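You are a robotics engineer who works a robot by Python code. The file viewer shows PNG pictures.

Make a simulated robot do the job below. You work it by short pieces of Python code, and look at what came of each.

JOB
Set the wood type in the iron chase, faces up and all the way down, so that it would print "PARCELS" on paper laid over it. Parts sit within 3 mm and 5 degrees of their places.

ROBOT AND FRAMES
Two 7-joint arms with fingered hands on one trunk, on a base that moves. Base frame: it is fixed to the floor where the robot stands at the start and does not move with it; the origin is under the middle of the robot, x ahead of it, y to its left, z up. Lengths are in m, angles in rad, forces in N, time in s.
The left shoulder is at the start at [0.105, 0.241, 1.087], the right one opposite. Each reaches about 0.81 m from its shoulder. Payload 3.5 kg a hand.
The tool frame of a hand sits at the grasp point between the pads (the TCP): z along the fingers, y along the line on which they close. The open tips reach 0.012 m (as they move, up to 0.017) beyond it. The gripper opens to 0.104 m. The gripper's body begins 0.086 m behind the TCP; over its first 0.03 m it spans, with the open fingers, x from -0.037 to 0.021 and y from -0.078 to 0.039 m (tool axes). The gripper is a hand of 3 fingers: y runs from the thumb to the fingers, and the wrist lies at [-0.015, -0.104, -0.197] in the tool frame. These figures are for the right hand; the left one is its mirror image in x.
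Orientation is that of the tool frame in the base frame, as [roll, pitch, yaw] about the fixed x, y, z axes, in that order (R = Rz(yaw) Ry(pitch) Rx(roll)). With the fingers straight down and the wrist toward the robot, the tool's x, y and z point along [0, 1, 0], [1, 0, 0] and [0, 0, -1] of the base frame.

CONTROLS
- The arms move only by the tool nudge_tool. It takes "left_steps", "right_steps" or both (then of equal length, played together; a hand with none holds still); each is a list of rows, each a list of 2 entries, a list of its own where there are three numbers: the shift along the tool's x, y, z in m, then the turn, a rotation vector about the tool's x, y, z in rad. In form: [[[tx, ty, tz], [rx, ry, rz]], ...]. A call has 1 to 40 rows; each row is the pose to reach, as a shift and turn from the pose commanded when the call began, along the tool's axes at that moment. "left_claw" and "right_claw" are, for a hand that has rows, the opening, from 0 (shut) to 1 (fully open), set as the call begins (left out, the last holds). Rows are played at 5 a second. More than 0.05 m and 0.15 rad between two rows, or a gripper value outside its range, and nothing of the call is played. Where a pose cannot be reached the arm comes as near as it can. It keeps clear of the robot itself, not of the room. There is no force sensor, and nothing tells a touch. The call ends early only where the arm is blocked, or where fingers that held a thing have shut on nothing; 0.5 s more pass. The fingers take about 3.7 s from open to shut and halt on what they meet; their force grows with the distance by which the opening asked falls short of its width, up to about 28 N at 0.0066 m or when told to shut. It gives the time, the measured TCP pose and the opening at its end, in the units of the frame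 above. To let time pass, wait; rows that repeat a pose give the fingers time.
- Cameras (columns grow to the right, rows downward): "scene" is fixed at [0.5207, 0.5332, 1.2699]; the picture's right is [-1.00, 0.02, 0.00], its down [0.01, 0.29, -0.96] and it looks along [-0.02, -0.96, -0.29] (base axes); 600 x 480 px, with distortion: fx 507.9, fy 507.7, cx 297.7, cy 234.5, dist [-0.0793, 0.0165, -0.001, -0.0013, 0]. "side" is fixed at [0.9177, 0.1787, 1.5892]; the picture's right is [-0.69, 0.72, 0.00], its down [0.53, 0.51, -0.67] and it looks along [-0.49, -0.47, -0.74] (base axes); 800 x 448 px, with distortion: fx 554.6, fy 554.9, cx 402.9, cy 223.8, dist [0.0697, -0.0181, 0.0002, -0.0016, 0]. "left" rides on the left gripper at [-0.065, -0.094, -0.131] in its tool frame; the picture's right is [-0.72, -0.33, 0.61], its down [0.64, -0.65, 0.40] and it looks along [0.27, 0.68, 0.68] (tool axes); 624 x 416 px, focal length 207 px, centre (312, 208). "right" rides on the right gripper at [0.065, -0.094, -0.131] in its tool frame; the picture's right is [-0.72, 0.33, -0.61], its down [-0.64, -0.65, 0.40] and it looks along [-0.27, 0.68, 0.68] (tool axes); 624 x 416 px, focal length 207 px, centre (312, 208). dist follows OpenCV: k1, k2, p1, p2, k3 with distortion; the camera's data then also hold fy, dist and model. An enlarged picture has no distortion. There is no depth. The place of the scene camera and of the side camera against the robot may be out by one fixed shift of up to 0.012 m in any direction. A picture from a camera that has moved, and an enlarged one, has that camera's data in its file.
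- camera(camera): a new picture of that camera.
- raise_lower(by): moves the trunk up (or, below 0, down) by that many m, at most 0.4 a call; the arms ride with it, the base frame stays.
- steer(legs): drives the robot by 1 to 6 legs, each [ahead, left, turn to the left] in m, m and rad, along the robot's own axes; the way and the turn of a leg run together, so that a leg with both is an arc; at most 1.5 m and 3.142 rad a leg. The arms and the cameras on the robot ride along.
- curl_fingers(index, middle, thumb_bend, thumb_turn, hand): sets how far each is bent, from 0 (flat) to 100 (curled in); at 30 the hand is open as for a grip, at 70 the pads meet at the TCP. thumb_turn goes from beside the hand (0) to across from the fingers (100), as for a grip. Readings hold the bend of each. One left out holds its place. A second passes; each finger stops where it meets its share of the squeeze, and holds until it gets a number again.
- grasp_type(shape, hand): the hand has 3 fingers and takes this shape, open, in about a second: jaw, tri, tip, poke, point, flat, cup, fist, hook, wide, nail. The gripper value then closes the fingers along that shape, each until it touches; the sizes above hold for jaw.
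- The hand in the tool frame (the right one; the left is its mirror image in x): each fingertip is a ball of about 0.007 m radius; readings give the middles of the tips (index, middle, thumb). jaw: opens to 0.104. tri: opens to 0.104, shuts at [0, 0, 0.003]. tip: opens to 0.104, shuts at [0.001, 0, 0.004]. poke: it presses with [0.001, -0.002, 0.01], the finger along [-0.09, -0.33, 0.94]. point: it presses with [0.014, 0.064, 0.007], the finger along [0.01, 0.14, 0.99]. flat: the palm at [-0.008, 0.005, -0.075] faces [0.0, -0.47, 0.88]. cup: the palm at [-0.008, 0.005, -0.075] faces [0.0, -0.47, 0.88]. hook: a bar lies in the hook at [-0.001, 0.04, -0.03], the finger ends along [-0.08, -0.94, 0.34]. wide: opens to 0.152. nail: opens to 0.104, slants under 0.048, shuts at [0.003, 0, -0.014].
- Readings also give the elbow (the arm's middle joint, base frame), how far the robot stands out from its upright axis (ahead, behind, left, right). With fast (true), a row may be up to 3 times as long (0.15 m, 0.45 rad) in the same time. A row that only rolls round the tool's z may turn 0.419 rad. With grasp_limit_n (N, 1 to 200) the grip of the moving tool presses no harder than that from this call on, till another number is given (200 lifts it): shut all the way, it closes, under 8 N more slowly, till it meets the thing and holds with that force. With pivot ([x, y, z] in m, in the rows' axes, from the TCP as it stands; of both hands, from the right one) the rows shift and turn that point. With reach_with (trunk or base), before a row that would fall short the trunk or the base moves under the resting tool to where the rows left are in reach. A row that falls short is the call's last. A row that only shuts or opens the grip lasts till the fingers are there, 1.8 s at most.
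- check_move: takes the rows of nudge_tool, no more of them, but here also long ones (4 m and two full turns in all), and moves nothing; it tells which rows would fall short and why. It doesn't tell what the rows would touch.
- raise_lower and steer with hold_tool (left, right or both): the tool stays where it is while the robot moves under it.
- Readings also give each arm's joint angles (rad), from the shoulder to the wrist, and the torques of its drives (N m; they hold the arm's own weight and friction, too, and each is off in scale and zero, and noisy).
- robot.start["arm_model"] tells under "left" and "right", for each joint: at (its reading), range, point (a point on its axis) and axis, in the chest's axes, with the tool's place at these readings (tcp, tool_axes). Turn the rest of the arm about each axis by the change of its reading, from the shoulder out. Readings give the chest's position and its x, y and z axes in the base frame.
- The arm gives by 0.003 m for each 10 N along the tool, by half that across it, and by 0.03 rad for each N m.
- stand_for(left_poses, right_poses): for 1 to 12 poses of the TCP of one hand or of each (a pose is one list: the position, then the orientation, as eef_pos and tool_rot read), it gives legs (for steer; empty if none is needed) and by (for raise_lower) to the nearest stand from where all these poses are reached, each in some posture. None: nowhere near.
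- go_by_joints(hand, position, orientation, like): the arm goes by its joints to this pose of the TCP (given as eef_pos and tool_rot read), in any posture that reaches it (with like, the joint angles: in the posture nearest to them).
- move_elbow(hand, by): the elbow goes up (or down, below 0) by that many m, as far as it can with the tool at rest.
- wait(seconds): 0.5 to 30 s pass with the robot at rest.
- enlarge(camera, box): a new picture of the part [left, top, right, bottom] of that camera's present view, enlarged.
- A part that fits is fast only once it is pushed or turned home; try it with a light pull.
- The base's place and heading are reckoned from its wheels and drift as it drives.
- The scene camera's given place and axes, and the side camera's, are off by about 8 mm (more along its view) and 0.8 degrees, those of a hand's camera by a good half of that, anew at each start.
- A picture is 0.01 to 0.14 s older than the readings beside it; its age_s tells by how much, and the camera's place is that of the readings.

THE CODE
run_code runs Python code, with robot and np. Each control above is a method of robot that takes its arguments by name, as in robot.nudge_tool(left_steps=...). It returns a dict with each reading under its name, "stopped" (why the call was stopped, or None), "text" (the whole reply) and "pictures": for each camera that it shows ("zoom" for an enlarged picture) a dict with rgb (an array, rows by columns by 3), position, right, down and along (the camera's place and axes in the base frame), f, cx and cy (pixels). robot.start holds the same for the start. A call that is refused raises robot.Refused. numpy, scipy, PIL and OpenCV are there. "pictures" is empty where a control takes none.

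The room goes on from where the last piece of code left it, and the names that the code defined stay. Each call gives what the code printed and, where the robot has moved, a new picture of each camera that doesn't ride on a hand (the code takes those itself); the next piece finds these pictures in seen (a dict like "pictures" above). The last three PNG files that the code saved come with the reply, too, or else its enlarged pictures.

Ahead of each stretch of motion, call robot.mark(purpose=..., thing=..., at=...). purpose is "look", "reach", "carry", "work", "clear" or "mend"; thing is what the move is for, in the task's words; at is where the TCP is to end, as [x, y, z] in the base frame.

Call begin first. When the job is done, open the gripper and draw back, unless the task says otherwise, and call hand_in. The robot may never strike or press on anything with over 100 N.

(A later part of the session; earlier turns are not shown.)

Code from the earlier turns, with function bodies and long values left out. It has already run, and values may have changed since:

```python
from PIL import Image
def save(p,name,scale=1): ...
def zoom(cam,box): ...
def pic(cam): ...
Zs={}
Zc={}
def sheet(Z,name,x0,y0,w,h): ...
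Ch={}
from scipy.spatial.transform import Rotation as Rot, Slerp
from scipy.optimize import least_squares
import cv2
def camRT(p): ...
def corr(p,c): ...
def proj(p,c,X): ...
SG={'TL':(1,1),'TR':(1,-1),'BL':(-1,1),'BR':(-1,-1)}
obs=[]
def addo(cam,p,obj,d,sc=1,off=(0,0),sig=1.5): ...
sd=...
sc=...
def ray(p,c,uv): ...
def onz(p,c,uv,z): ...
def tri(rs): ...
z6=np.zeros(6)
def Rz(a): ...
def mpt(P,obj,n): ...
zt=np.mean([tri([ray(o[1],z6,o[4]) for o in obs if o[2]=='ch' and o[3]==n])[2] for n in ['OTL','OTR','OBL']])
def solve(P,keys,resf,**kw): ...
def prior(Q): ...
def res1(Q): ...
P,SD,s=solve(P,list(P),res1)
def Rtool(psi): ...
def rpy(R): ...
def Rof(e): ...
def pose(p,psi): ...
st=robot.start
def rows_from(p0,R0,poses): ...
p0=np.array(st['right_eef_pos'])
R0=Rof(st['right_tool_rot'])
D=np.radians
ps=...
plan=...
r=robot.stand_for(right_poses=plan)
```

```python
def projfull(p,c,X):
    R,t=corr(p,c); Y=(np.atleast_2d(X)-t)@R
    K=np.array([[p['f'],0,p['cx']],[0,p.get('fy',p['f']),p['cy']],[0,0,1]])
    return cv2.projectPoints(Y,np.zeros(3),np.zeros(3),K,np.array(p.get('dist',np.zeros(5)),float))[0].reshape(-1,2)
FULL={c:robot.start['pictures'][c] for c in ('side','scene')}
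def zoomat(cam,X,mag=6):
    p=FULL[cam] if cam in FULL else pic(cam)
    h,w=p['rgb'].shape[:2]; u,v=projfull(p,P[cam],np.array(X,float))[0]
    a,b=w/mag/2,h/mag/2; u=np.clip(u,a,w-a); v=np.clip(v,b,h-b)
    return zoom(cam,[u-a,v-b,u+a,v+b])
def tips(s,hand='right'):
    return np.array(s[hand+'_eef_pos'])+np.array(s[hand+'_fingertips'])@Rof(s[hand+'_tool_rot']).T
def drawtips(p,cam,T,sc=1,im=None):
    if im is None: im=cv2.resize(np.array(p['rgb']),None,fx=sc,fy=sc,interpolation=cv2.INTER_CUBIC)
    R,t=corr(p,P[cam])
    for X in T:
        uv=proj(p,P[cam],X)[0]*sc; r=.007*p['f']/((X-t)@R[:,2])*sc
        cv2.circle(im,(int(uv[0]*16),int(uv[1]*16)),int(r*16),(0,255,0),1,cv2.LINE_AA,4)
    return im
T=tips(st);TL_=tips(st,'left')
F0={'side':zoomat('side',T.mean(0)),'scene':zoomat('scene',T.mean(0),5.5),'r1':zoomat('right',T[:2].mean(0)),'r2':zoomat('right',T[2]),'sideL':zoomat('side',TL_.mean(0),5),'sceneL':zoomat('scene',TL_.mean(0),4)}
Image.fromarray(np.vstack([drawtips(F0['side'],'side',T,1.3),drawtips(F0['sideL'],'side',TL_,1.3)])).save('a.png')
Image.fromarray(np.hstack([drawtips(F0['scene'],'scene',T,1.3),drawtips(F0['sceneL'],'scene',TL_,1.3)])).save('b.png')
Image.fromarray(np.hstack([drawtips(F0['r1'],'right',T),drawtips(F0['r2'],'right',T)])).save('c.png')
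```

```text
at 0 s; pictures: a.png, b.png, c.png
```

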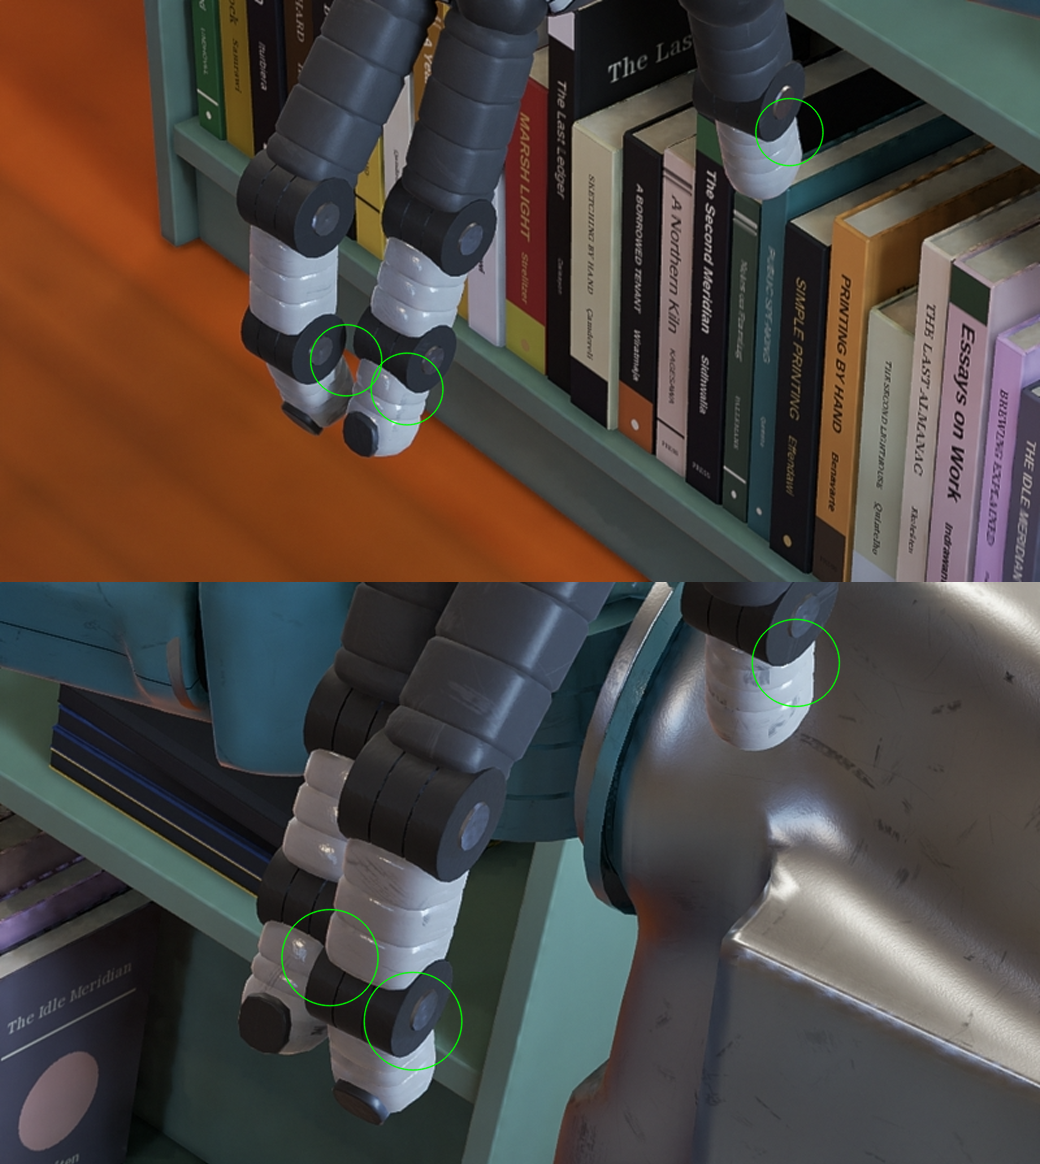

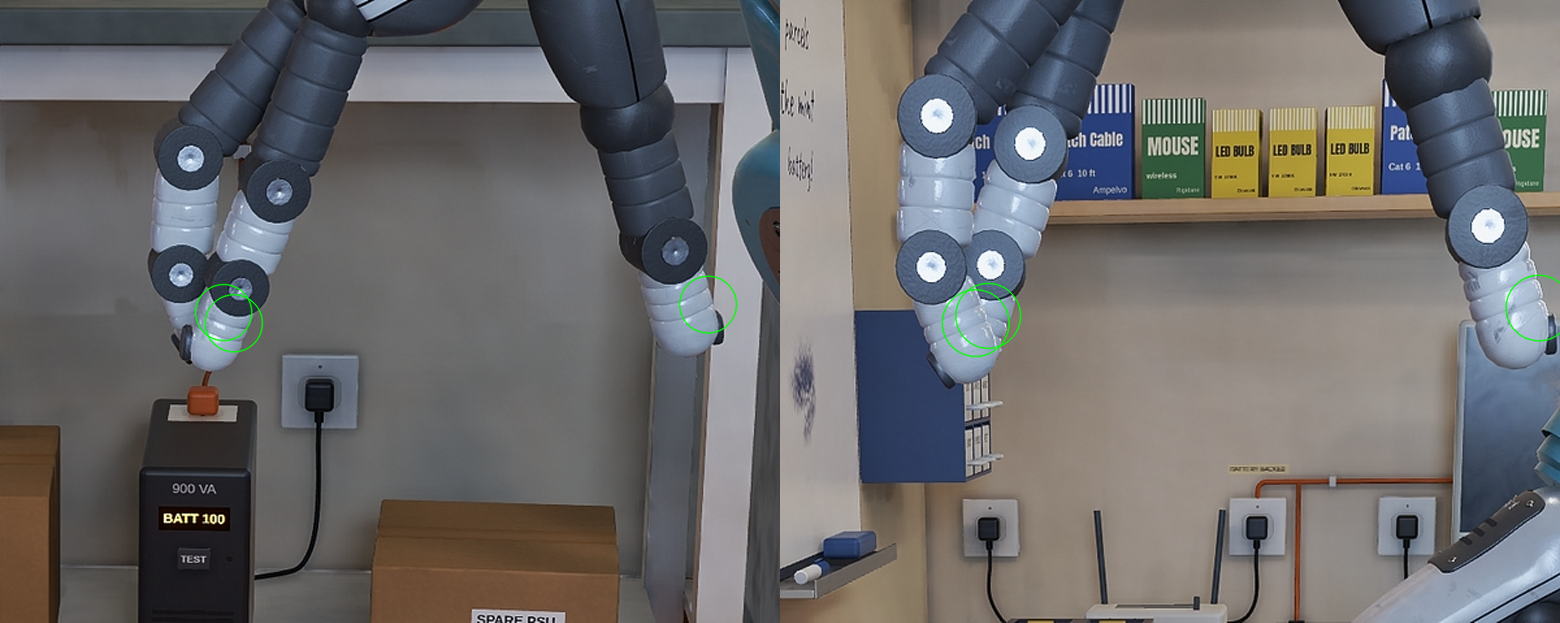

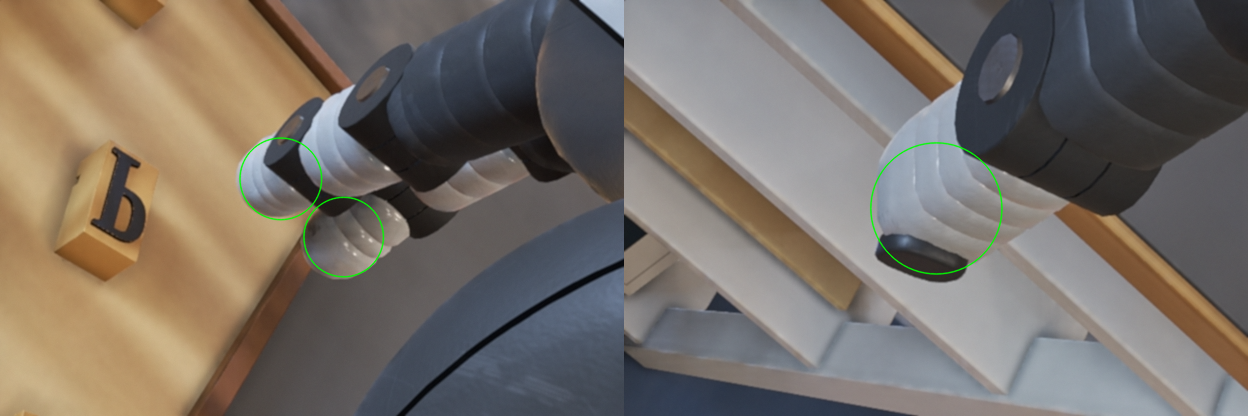

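```python
tobs=[]
def addt(cam,p,X,uv,sc=1,sig=4): tobs.append((cam,p,np.array(X),np.array(uv,float)/sc,sig))
for X,uv in zip(T,[(383,422),(317,395),(763,165)]): addt('side',F0['side'],X,uv,1.3,5)
for X,uv in zip(TL_,[(287,426),(384,486),(755,124)]): addt('side',F0['sideL'],X,uv,1.3,10)
addt('scene',F0['scene'],T[0],(216,342),1.3);addt('scene',F0['scene'],T[2],(686,327),1.3)
addt('scene',F0['sceneL'],TL_[1],(188,350),1.3,7);addt('scene',F0['sceneL'],TL_[2],(735,334),1.3,7)
addt('right',F0['r1'],T[0],(278,176),1,6);addt('right',F0['r1'],T[1],(345,238),1,6);addt('right',F0['r2'],T[2],(316,205),1,10)
def res2(Q):
    r=list(res1(Q))
    for cam,p,X,uv,sig in tobs: r+=list((proj(p,Q[cam],X)[0]-uv)/sig)
    return np.array(r)
P,SD,s=solve(P,list(P),res2,loss='soft_l1')
for k in P: print(k,P[k],SD[k])
print(s.fun[:24].reshape(4,6));print(s.fun[-2*len(tobs):].reshape(-1,2).T)
AM=robot.start['arm_model']['right']
def fk(q,AM=AM):
    R=np.eye(3);t=np.zeros(3);pts=[]
    for i in range(7):
        a=np.array(AM['axis'][i]);a=a/np.linalg.norm(a);p=np.array(AM['point'][i])
        pts.append(R@p+t)
        Ri=Rot.from_rotvec(a*(q[i]-AM['at'][i])).as_matrix()
        t=t+R@(p-Ri@p);R=R@Ri
    return R@np.array(AM['tcp'])+t,R@np.array(AM['tool_axes']).T,np.array(pts)
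Cp=np.array(st['chest position']);Ca=np.array(st['chest axes']).T
p,R,pts=fk(st['right_joint angles']);print(Ca@p+Cp,(pts@Ca.T+Cp))
lo,hi=np.array(AM['range']).T
def ik(pt,Rt,q0,Cp=Cp,Ca=Ca):
    def f(q):
        p,R,_=fk(q); m=(q-(lo+hi)/2)/((hi-lo)/2)
        return np.r_[(Ca@p+Cp-pt)*100,Rot.from_matrix(Rt.T@Ca@R).as_rotvec()*30,0.05*m**4,0.01*(q-q0)]
    s=least_squares(f,np.clip(q0,lo+1e-3,hi-1e-3),bounds=(lo,hi),max_nfev=60)
    return s.x,np.linalg.norm(s.fun[:6])
for dx in (0,.05,.08):
    print('dx',dx)
    q=np.array(st['right_joint angles'])
    for k in 'PARCELS':
        psi=(P[k][2]+np.pi+D(90))%(2*np.pi)-D(90)
        a=np.r_[P[k][:2],.89];b=np.array([.545,-.27+.024*'PARCELS'.index(k),.9])
        for f_ in (.5,0,.5,1):
            q,e=ik(a+(b-a)*f_,Rtool(psi+(D(173)-psi)*f_),q,Cp+[dx,0,0])
            if f_ in (0,1): print(k,f_,round(np.degrees(psi)),np.round(q,2),round(e,2))
```

```text
z0 [0.873] [0.0014]
bd [0.0445 0.0206] [0.0002 0.0001]
chd [0.0852 0.2115 0.0461 0.1728 0.015  0.0052] [0.0004 0.0009 0.0003 0.0008 0.0002 0.0004]
side [-0.0011 -0.0037 -0.0024 -0.0007 -0.0004 -0.0019] [0.0023 0.0017 0.0034 0.0018 0.0025 0.0024]
scene [ 0.0033 -0.0103  0.0008 -0.0023 -0.0087  0.01  ] [0.0025 0.0011 0.0034 0.001  0.0027 0.0014]
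left [-0.001  -0.0015 -0.0075  0.0013  0.0063  0.006 ] [0.002  0.0021 0.0018 0.0031 0.004  0.0032]
right [-0.003  -0.0007 -0.0087  0.0044 -0.0027 -0.0021] [0.001  0.0011 0.0013 0.0035 0.003  0.0026]
ch [ 0.5395 -0.1946 -0.126 ] [0.0009 0.0009 0.0028]
E [ 0.4852 -0.3976 -1.207   0.0227] [0.0008 0.0012 0.0081 0.0004]
P [ 0.5861 -0.3656 -2.9255  0.024 ] [0.001  0.0012 0.0082 0.0004]
S [ 0.6928 -0.3149 -1.4656  0.0185] [0.0014 0.0012 0.0076 0.0003]
F [ 0.6358 -0.2521  1.2366  0.0217] [0.0012 0.001  0.0063 0.0003]
L [ 0.6453 -0.1559  2.8714  0.0207] [0.0013 0.001  0.0063 0.0003]
A [ 0.7086 -0.1834  2.8229  0.0297] [0.0015 0.0011 0.0061 0.0003]
B [ 0.7338 -0.1287  2.8749  0.0244] [0.0016 0.0012 0.0066 0.0003]
R [ 0.6988 -0.0673 -2.0568  0.0268] [0.0016 0.0013 0.0067 0.0003]
C [0.6029 0.0053 2.6068 0.0255] [0.0014 0.0013 0.0058 0.0003]
[[-0.1624 -0.5261 -0.2651 -0.0779 -0.0458 -0.2156]
 [ 0.4737 -1.4666  0.0913 -0.2594 -0.9668  1.1085]
 [-0.3899 -0.6076 -1.8669  0.259   1.2635  1.2026]
 [-1.2032 -0.2788 -2.1808  0.8755 -0.5341 -0.4249]]
[[-0.3473  0.4629  0.1299  0.8285 -0.2764  0.7734 -0.5204  0.2464 -1.4739  0.2704 -0.1055 -1.0341  0.4925]
 [-0.2675 -0.5606 -0.6833 -0.5299 -0.2123 -0.359   0.6576 -0.0898 -0.0747 -0.0162  1.0254  0.0851 -2.198 ]]
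[ 0.3753 -0.3369  1.0913] [[ 0.1047 -0.1735  1.0868]
 [ 0.1047 -0.2405  1.0868]
 [ 0.1283 -0.3275  1.0785]
 [ 0.1981 -0.5287  1.0837]
 [ 0.232  -0.485   1.1592]
 [ 0.2705 -0.3521  1.2883]
 [ 0.3037 -0.352   1.2444]]
dx 0
P 0 12 [ 1.44  1.2  -1.1   1.75  1.27 -1.1   0.33] 0.0
P 1 12 [ 2.    0.45 -1.97  0.91  2.23 -1.99 -2.58] 0.0
A 0 -18 [ 1.79  0.44 -1.53  1.24  0.95 -1.32  1.18] 0.0
A 1 -18 [ 1.99  0.42 -1.96  0.91  2.25 -1.97 -2.53] 0.0
R 0 62 [ 1.71  0.19 -1.25  0.71  1.66 -1.15 -0.66] 0.0
R 1 62 [ 1.98  0.37 -1.93  0.91  2.26 -1.96 -2.48] 0.0
C 0 -31 [ 1.99 -0.01 -1.82  1.33  1.19 -1.56  1.89] 0.0
C 1 -31 [ 1.97  0.32 -1.92  0.9   2.28 -1.95 -2.44] 0.0
E 0 111 [ 1.84  1.14 -1.61  1.29  2.22 -1.69 -1.75] 0.0
E 1 111 [ 1.96  0.27 -1.9   0.87  2.29 -1.95 -2.41] 0.0
L 0 -15 [ 2.06  0.5  -1.93  1.59  1.13 -1.22  1.5 ] 0.0
L 1 -15 [ 1.95  0.21 -1.87  0.83  2.29 -1.95 -2.38] 0.0
S 0 96 [ 1.84  0.38 -1.79  0.2   2.4  -1.64 -1.83] 4.54
S 1 96 [ 1.94  0.15 -1.86  0.78  2.29 -1.95 -2.35] 0.0
dx 0.05
P 0 12 [ 1.28  1.35 -0.96  1.97  1.26 -1.09  0.41] 0.0
P 1 12 [ 2.04  0.64 -1.94  1.3   2.25 -1.89 -2.38] 0.0
A 0 -18 [ 1.83  0.57 -1.61  1.54  0.96 -1.39  1.36] 0.0
A 1 -18 [ 2.04  0.6  -1.93  1.3   2.27 -1.87 -2.34] 0.0
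R 0 62 [ 1.67  0.4  -1.31  1.18  1.6  -1.1  -0.38] 0.0
R 1 62 [ 2.02  0.55 -1.9   1.3   2.28 -1.86 -2.29] 0.0
C 0 -31 [ 2.03  0.03 -1.82  1.56  1.22 -1.63  2.06] 0.0
C 1 -31 [ 2.    0.51 -1.87  1.29  2.29 -1.84 -2.24] 0.0
E 0 111 [ 1.81  1.31 -1.57  1.54  2.21 -1.65 -1.68] 0.0
E 1 111 [ 1.99  0.45 -1.85  1.27  2.3  -1.83 -2.2 ] 0.0
L 0 -15 [ 2.05  0.59 -1.87  1.84  1.06 -1.34  1.62] 0.0
L 1 -15 [ 1.97  0.39 -1.82  1.25  2.3  -1.82 -2.17] 0.0
S 0 96 [ 1.82  0.4  -1.63  0.2   2.25 -1.74 -1.82] 0.68
S 1 96 [ 1.96  0.33 -1.8   1.21  2.31 -1.82 -2.13] 0.0
dx 0.08
P 0 12 [ 1.23  1.45 -0.95  2.08  1.27 -1.05  0.45] 0.0
P 1 12 [ 2.06  0.74 -1.92  1.48  2.25 -1.85 -2.29] 0.0
A 0 -18 [ 1.87  0.63 -1.65  1.7   0.97 -1.42  1.45] 0.0
A 1 -18 [ 2.05  0.69 -1.91  1.49  2.27 -1.83 -2.24] 0.0
R 0 62 [ 1.67  0.49 -1.33  1.38  1.56 -1.08 -0.25] 0.0
R 1 62 [ 2.03  0.64 -1.87  1.49  2.28 -1.81 -2.19] 0.0
C 0 -31 [ 2.06  0.04 -1.83  1.68  1.26 -1.66  2.17] 0.0
C 1 -31 [ 2.01  0.59 -1.85  1.48  2.29 -1.79 -2.15] 0.0
E 0 111 [ 1.77  1.41 -1.52  1.68  2.21 -1.64 -1.65] 0.0
E 1 111 [ 2.    0.53 -1.82  1.46  2.3  -1.78 -2.11] 0.0
L 0 -15 [ 2.05  0.64 -1.86  1.97  1.04 -1.4   1.69] 0.0
L 1 -15 [ 1.97  0.47 -1.79  1.43  2.3  -1.77 -2.06] 0.0
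S 0 96 [ 1.75  0.66 -1.41  0.73  2.09 -1.64 -1.58] 0.0
S 1 96 [ 1.96  0.41 -1.77  1.4   2.3  -1.76 -2.03] 0.0
at 0 s; pictures: none, as the robot has not moved
```

```python
def pickpsi(k): return (P[k][2]+np.pi+D(90))%(2*np.pi)-D(90)
for k in 'PARCELS':
    psi=pickpsi(k);a=np.r_[P[k][:2],.897];b=np.array([.54,-.27+.024*'PARCELS'.index(k),.903]);up=np.array([0,0,.045])
    ps=[(a+up,Rtool(psi)),(a,Rtool(psi)),(a+up,Rtool(psi))]+[(a+(b-a)*f+up,Rtool(psi+(D(173)-psi)*f)) for f in (.25,.5,.75,1)]+[(b,Rtool(D(173)))]
    print(k,robot.check_move(right_steps=rows_from(p0,R0,ps))['text'].split('right fingertips')[0])
k='S';psi=P[k][2];a=np.r_[P[k][:2],.897];b=np.array([.55,-.12,.903])
ps=[(a+up,Rtool(psi)),(a,Rtool(psi)),(a+up,Rtool(psi))]+[(a+(b-a)*f+up,Rtool(psi+(D(-7)-psi)*f)) for f in (.25,.5,.75,1)]+[(b,Rtool(D(-7)))]
print('S other way',robot.check_move(right_steps=rows_from(p0,R0,ps))['text'])
pl0=robot.start['pictures']['left']
print('table edge',onz(pl0,P['left'],(457/1.5,533/1.5),.865),onz(pl0,P['left'],(936/1.5,347/1.5),.865))
print('base front',onz(pl0,P['left'],(770/1.5,573/1.5),.15))
t,d=ray(FULL['scene'],P['scene'],(538,240));print('chest',t+d*(-0.1-t[1])/d[1],t+d*(0.0-t[1])/d[1])
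print('rim near E',[onz(Zs['E'],P['side'],np.array(uv)+(200,24),P['z0'][0]) for uv in [(277,101),(0,246)]])
print('rim top',tri([ray(Zs['E'],P['side'],np.array((276,84))+(200,24)),ray(Zc['E'],P['scene'],np.array((360,126))+(100,90))]))
```

```text
P every row is in reach

A every row is in reach

R every row is in reach

C every row is in reach

E every row is in reach

L every row is in reach

S right hand would fall short: row 1, 2, 3, 4, 5, 6 (row 1: the arm is stretched; short by 0.047 m and 0.227 rad; another posture of the arm reaches the last pose; with reach_with the robot looks for a place from which the rows are in reach)

S other way every row is in reach
right fingertips at the last pose, as now bent (base frame): [[0.609, -0.122, 0.9], [0.608, -0.139, 0.899], [0.492, -0.114, 0.901]]
table edge [0.5091 0.3276 0.865 ] [ 0.4092 -0.3621  0.865 ]
base front [ 0.2239 -0.0266  0.15  ]
chest [ 0.197  -0.1     1.0725] [0.2479 0.     1.1054]
rim near E [array([ 0.4312, -0.4219,  0.873 ]), array([ 0.5323, -0.435 ,  0.873 ])]
rim top [ 0.4308 -0.4218  0.8807]
at 0 s; pictures: scene, side
```

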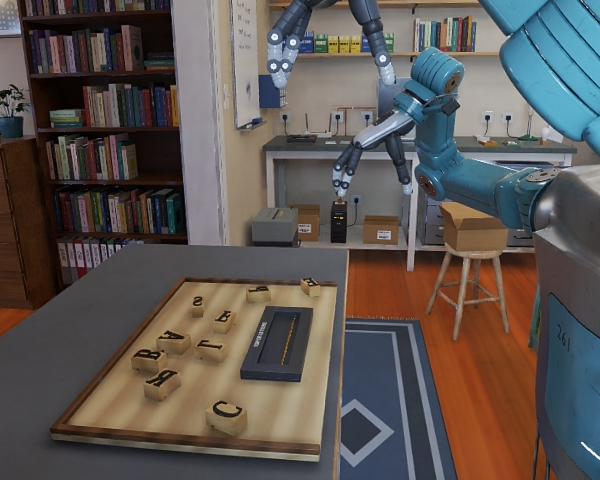

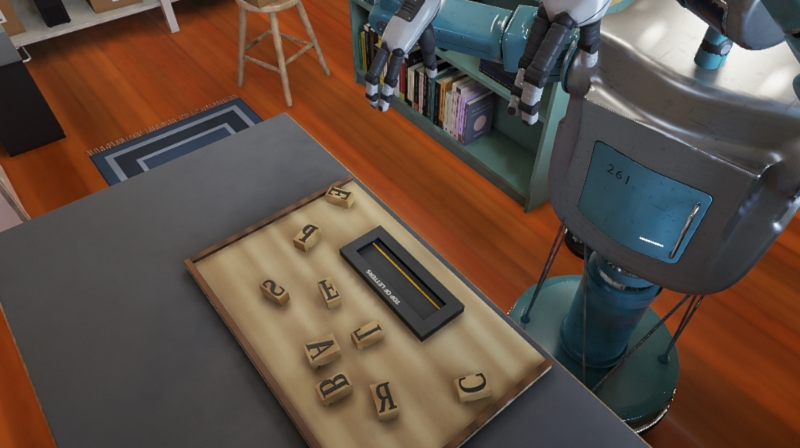

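```python
k='P'
hov=np.r_[P[k][:2],P['z0'][0]+.055]
robot.mark(purpose='reach',thing='wood type P',at=[float(P[k][0]),float(P[k][1]),float(P['z0'][0]+.025)])
st=robot.steer(legs=[[0.08,0,0]]);print(st['text'])
V=[] # hand camera views for calibration
def handview(tag,X,mag):
    p=zoomat('right',X,mag);V.append((tag,p));return p
pv=handview('afterstep',np.r_[P['ch'][:2],.885],3.3)
cmd={'p':np.array(st['right_eef_pos']),'R':Rof(st['right_tool_rot'])}
LOG=[]
def play(poses,claw=None,**kw):
    global st
    a=dict(right_steps=rows_from(cmd['p'],cmd['R'],poses))
    if claw is not None: a['right_claw']=float(claw)
    st=robot.nudge_tool(**a,**kw)
    cmd['p'],cmd['R']=np.array(poses[-1][0],float),poses[-1][1]
    pm,Rm=meas();LOG.append((cmd['p'].copy(),cmd['R'].copy(),pm,Rm))
    print('t',st['time'],'stopped',st['stopped'],'| pos',pm,'err mm',np.round((pm-cmd['p'])*1e3,1),'rot err deg',np.round(np.degrees(Rot.from_matrix(Rm@cmd['R'].T).as_rotvec()),2),'open',st['right_opening'])
    print('  tips',st['right_fingertips'],'q',st['right_joint angles'],'tau',st['right_joint torques'])
    if st['stopped']: print(st['text'])
    return st
def meas(): return np.array(st['right_eef_pos']),Rof(st['right_tool_rot'])
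def sample(fn,dp=.03,dr=.135,ease=True,nmin=2):
    s=np.linspace(0,1,300);ps=[fn(x) for x in s]
    c=np.r_[0,np.cumsum([max(np.linalg.norm(b[0]-a[0])/dp,Rot.from_matrix(a[1].T@b[1]).magnitude()/dr,1e-9) for a,b in zip(ps,ps[1:])])]
    n=max(nmin,int(np.ceil(c[-1]+(1.5 if ease else 0))))
    w=np.ones(n)
    if ease and n>=4: w[0]=.55;w[-1]=.35;w[-2]=.7
    return [fn(x) for x in np.interp(np.cumsum(w)/w.sum()*c[-1],c,s)]
def line(p1,R1,p0=None,R0=None,**kw):
    p0=cmd['p'] if p0 is None else np.array(p0);R0=cmd['R'] if R0 is None else R0
    rv=Rot.from_matrix(R0.T@R1).as_rotvec();p1=np.array(p1,float)
    return sample(lambda s:(p0+(p1-p0)*s,R0@Rot.from_rotvec(rv*s).as_matrix()),**kw)
def bez(cp,s):
    cp=[np.array(c,float) for c in cp]
    while len(cp)>1: cp=[a+(b-a)*s for a,b in zip(cp,cp[1:])]
    return cp[0]
R1=Rtool(pickpsi(k));hov=hov+R1@[.0025,0,0]
pa,Ra=cmd['p'].copy(),cmd['R'].copy();rv=Rot.from_matrix(Ra.T@R1).as_rotvec()
play(sample(lambda s:(bez([pa,hov+[0,0,.07],hov],s),Ra@Rot.from_rotvec(rv*s).as_matrix())),claw=.6)
print(st['text'])
save(pic('right'),'a.png',1.5)
T=tips(st)
F1={'side':zoomat('side',T.mean(0)-[0,0,.01]),'scene':zoomat('scene',T.mean(0)-[0,0,.01])}
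Image.fromarray(drawtips(F1['side'],'side',T,1.5)).save('b.png');Image.fromarray(drawtips(F1['scene'],'scene',T,2)).save('c.png')
```

```text
time: 1.4
left_eef_pos: [0.5501, -0.0439, 1.2807]
left_tool_rot: [3.141, 0.001, 1.57]
left_opening: 0.1036
left_shape: jaw
left_bend: [30.0, 30.0, 30.0, 97.0]
left_fingertips: [[-0.0057, 0.0577, 0.0031], [0.0109, 0.0601, 0.0046], [0.0004, -0.0599, 0.0029]]
left_joint angles: [2.553, -0.12, -1.087, 0.953, 1.367, -2.011, 1.051]
left_joint torques: [9.8, 4.94, 3.37, -1.25, -0.49, 0.2, 0.1]
left_elbow: [0.3919, 0.1779, 1.2977]
right_eef_pos: [0.4539, -0.3377, 1.0906]
right_tool_rot: [-3.141, -0.002, 1.572]
right_opening: 0.1037
right_shape: jaw
right_bend: [30.0, 30.0, 30.0, 97.0]
right_fingertips: [[0.0052, 0.0578, 0.0034], [-0.0109, 0.0587, 0.0041], [0.0002, -0.0596, 0.0016]]
right_joint angles: [1.473, 1.292, -0.223, 2.325, 1.66, -2.005, 0.885]
right_joint torques: [7.5, 3.11, 3.07, -2.1, -0.31, 0.3, 0.13]
right_elbow: [0.2762, -0.5277, 1.0833]
trunk travel left (down, up): [-0.185, 0.569]
robot x, y, heading: [0.0799, 0.0004, 0.003]
stands out: [0.548, 0.24, 0.299, 0.603]
chest position: [0.1649, -0.0005, 1.0912]
chest axes: [[0.9713, -0.0007, -0.2378], [0.0007, 1.0, 0.0], [0.2378, -0.0002, 0.9713]]
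t 3.5 stopped None | pos [ 0.5832 -0.363   0.9304] err mm [-2.3  0.1  2.4] rot err deg [-0.01  0.03 -0.22] open 0.0627
  tips [[0.0064, 0.038, 0.0041], [-0.0114, 0.0381, 0.0041], [-0.0007, -0.0392, 0.0032]] q [1.021, 1.381, -0.557, 2.079, 1.307, -1.246, 0.419] tau [8.37, 7.93, 5.15, 0.16, -0.23, 0.62, 0.19]
time: 3.5
left_eef_pos: [0.5497, -0.0433, 1.2807]
left_tool_rot: [3.141, 0.001, 1.57]
left_opening: 0.1036
left_shape: jaw
left_bend: [30.0, 30.0, 30.0, 97.0]
left_fingertips: [[-0.0057, 0.0577, 0.0031], [0.0109, 0.0601, 0.0046], [0.0004, -0.0599, 0.0029]]
left_joint angles: [2.553, -0.12, -1.087, 0.953, 1.367, -2.011, 1.051]
left_joint torques: [8.9, 4.82, 3.3, -1.09, -0.48, 0.25, 0.11]
left_elbow: [0.3919, 0.1779, 1.2977]
right_eef_pos: [0.5832, -0.363, 0.9304]
right_tool_rot: [-3.141, 0.0, 1.783]
right_opening: 0.0627
right_shape: jaw
right_bend: [46.0, 46.0, 46.0, 100.0]
right_fingertips: [[0.0064, 0.038, 0.0041], [-0.0114, 0.0381, 0.0041], [-0.0007, -0.0392, 0.0032]]
right_joint angles: [1.021, 1.381, -0.557, 2.079, 1.307, -1.246, 0.419]
right_joint torques: [8.37, 7.93, 5.15, 0.16, -0.23, 0.62, 0.19]
right_elbow: [0.2478, -0.5329, 1.0535]
right joints allow a turn about the tool's z of: [2.618, -3.142]
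trunk travel left (down, up): [-0.185, 0.569]
robot x, y, heading: [0.0804, 0.0004, 0.003]
stands out: [0.578, 0.24, 0.299, 0.604]
chest position: [0.1647, -0.0005, 1.0913]
chest axes: [[0.9715, -0.0007, -0.2372], [0.0008, 1.0, 0.0], [0.2372, -0.0002, 0.9715]]
at 4 s; pictures: scene, side, a.png, b.png, c.png
```

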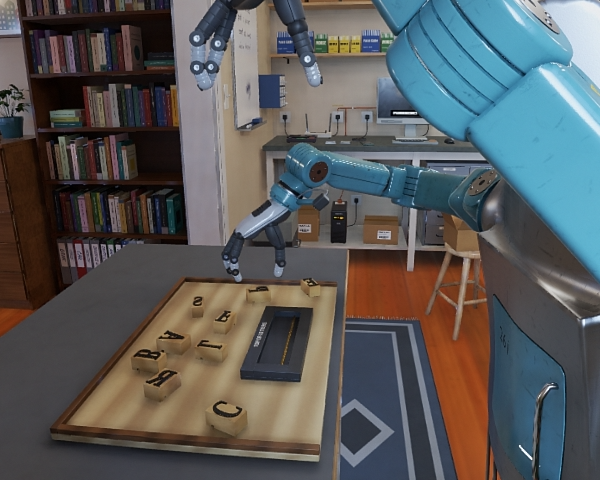

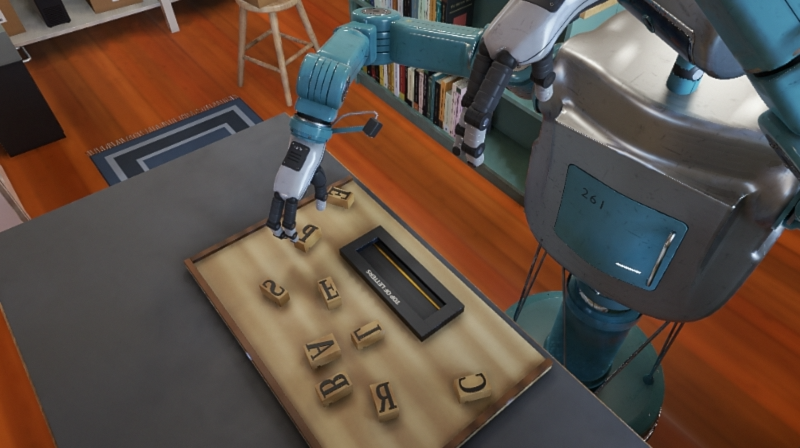

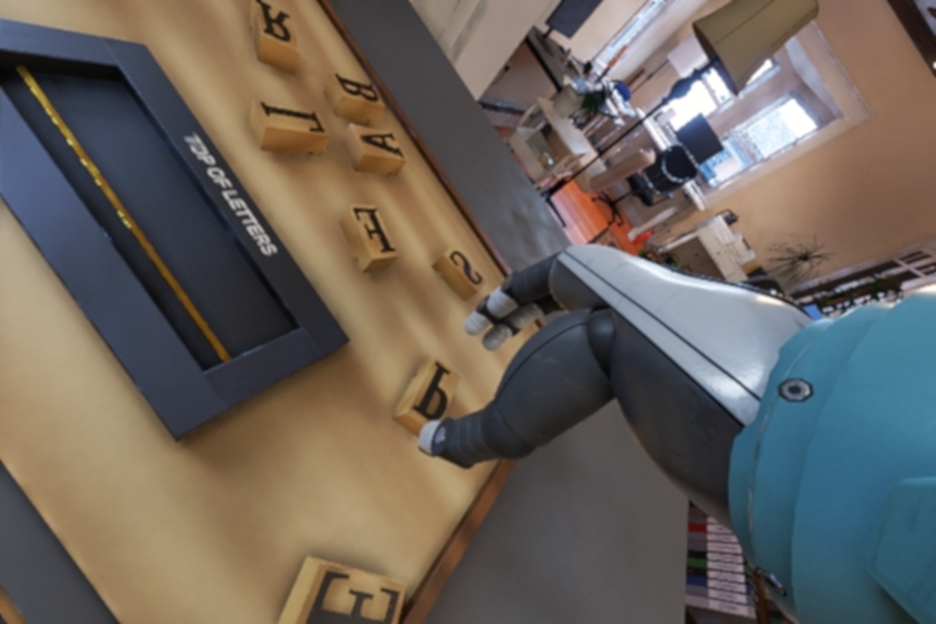

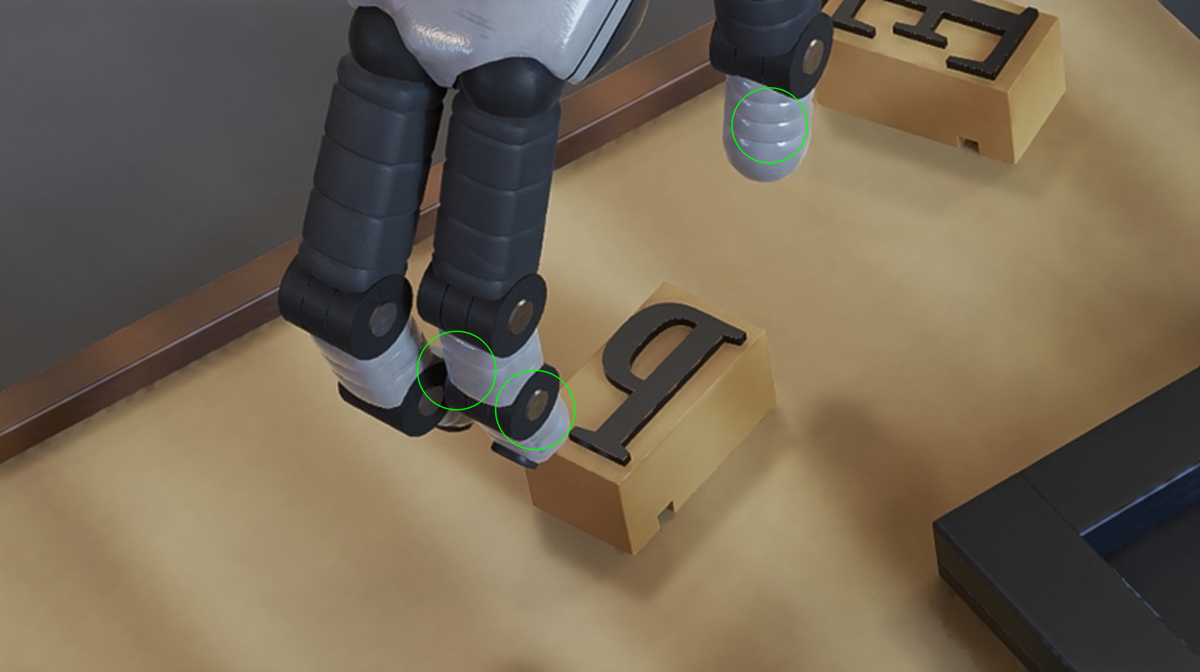

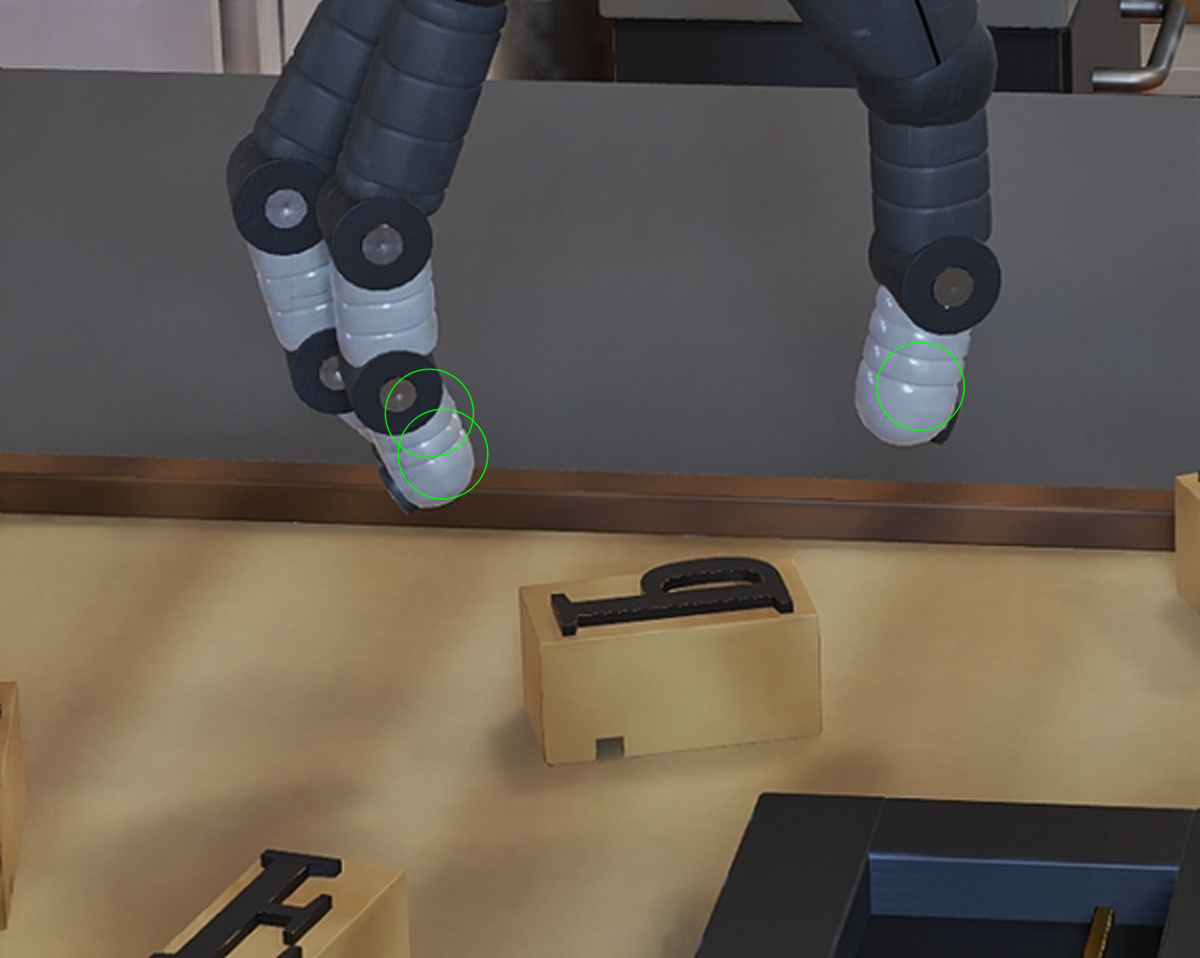

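```python
r=robot.camera(camera='right');print(r['text']);print(r.keys())
print({a:b for a,b in r['pictures']['right'].items() if a!='rgb'})
def box_edges(c,R,dims):
    # c: bottom centre; returns list of (A,B,n1,n2)
    L,w,H=dims;E=[]
    for sv in (1,-1):
        for sz in (0,1): E.append(([-L/2,sv*w/2,sz*H],[L/2,sv*w/2,sz*H],[0,sv,0],[0,0,2*sz-1]))
    for su in (1,-1):
        for sz in (0,1): E.append(([su*L/2,-w/2,sz*H],[su*L/2,w/2,sz*H],[su,0,0],[0,0,2*sz-1]))
    for su in (1,-1):
        for sv in (1,-1): E.append(([su*L/2,sv*w/2,0],[su*L/2,sv*w/2,H],[su,0,0],[0,sv,0]))
    return [(c+R@np.array(a),c+R@np.array(b),R@np.array(n1,float),R@np.array(n2,float)) for a,b,n1,n2 in E]
def bdims(k,Q=None):
    Q=Q or P; return (Q['bd'][0],Q[k][3],Q['bd'][1])
def bpose(k,Q=None):
    Q=Q or P; return np.r_[Q[k][:2],Q['z0'][0]],Rz(Q[k][2])
def vis(E,t): return [(a,b) for a,b,n1,n2 in E if n1@(t-a)>0 or n2@(t-a)>0]
def chedges(t,Q=None):
    Q=Q or P;ou,ov,iu,iv,h,hf=Q['chd']
    e=vis(box_edges(np.r_[Q['ch'][:2],Q['z0'][0]],Rz(Q['ch'][2]),(ou,ov,h)),t)
    o=['TL','TR','BR','BL']
    return e+[(mpt(Q,'ch','I'+o[i]),mpt(Q,'ch','I'+o[(i+1)%4])) for i in range(4)]
def overlay(p,cam,sc=1,blocks=None,chase=True,T=None,c=None):
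    c=P[cam] if c is None else c
    im=cv2.resize(np.array(p['rgb']),None,fx=sc,fy=sc,interpolation=cv2.INTER_CUBIC);t=corr(p,c)[1]
    def dl(E,col):
        for a,b in E:
            uv=proj(p,c,np.array([a,b]))*sc-.5
            if np.abs(uv).max()<1e4: cv2.line(im,tuple((uv[0]*16).astype(int).tolist()),tuple((uv[1]*16).astype(int).tolist()),col,1,cv2.LINE_AA,4)
    if chase: dl(chedges(t),(255,60,60))
    if blocks is None: blocks={k:bpose(k) for k in Zs}
    for k,(cc,R) in blocks.items(): dl(vis(box_edges(cc,R,bdims(k[0])),t),(0,255,255))
    if T is not None: drawtips(p,cam,T,sc,im)
    return im
H1={'P':zoomat('right',np.r_[P['P'][:2],.905],4),'c1':zoom('right',[80,180,260,300]),'c2':zoom('right',[0,0,180,120]),'b':zoom('right',[140,30,380,190])}
Image.fromarray(overlay(H1['P'],'right',2,T=tips(r) if 'right_eef_pos' in r else T)).save('a.png')
Image.fromarray(overlay(H1['c1'],'right',2)).save('b.png');Image.fromarray(overlay(H1['b'],'right',2)).save('c.png')
```

```text
taken
dict_keys(['stopped', 'text', 'taken', 'pictures'])
{'position': array([ 0.4806, -0.3195,  1.0604]), 'right': array([ 0.4697, -0.6334,  0.615 ]), 'down': array([-0.5021, -0.7646, -0.404 ]), 'along': array([ 0.7261, -0.1189, -0.6771]), 'f': 206.7, 'cx': 312.0, 'cy': 208.0, 'age_s': 0.023}
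at 4 s; pictures: a.png, b.png, c.png
```

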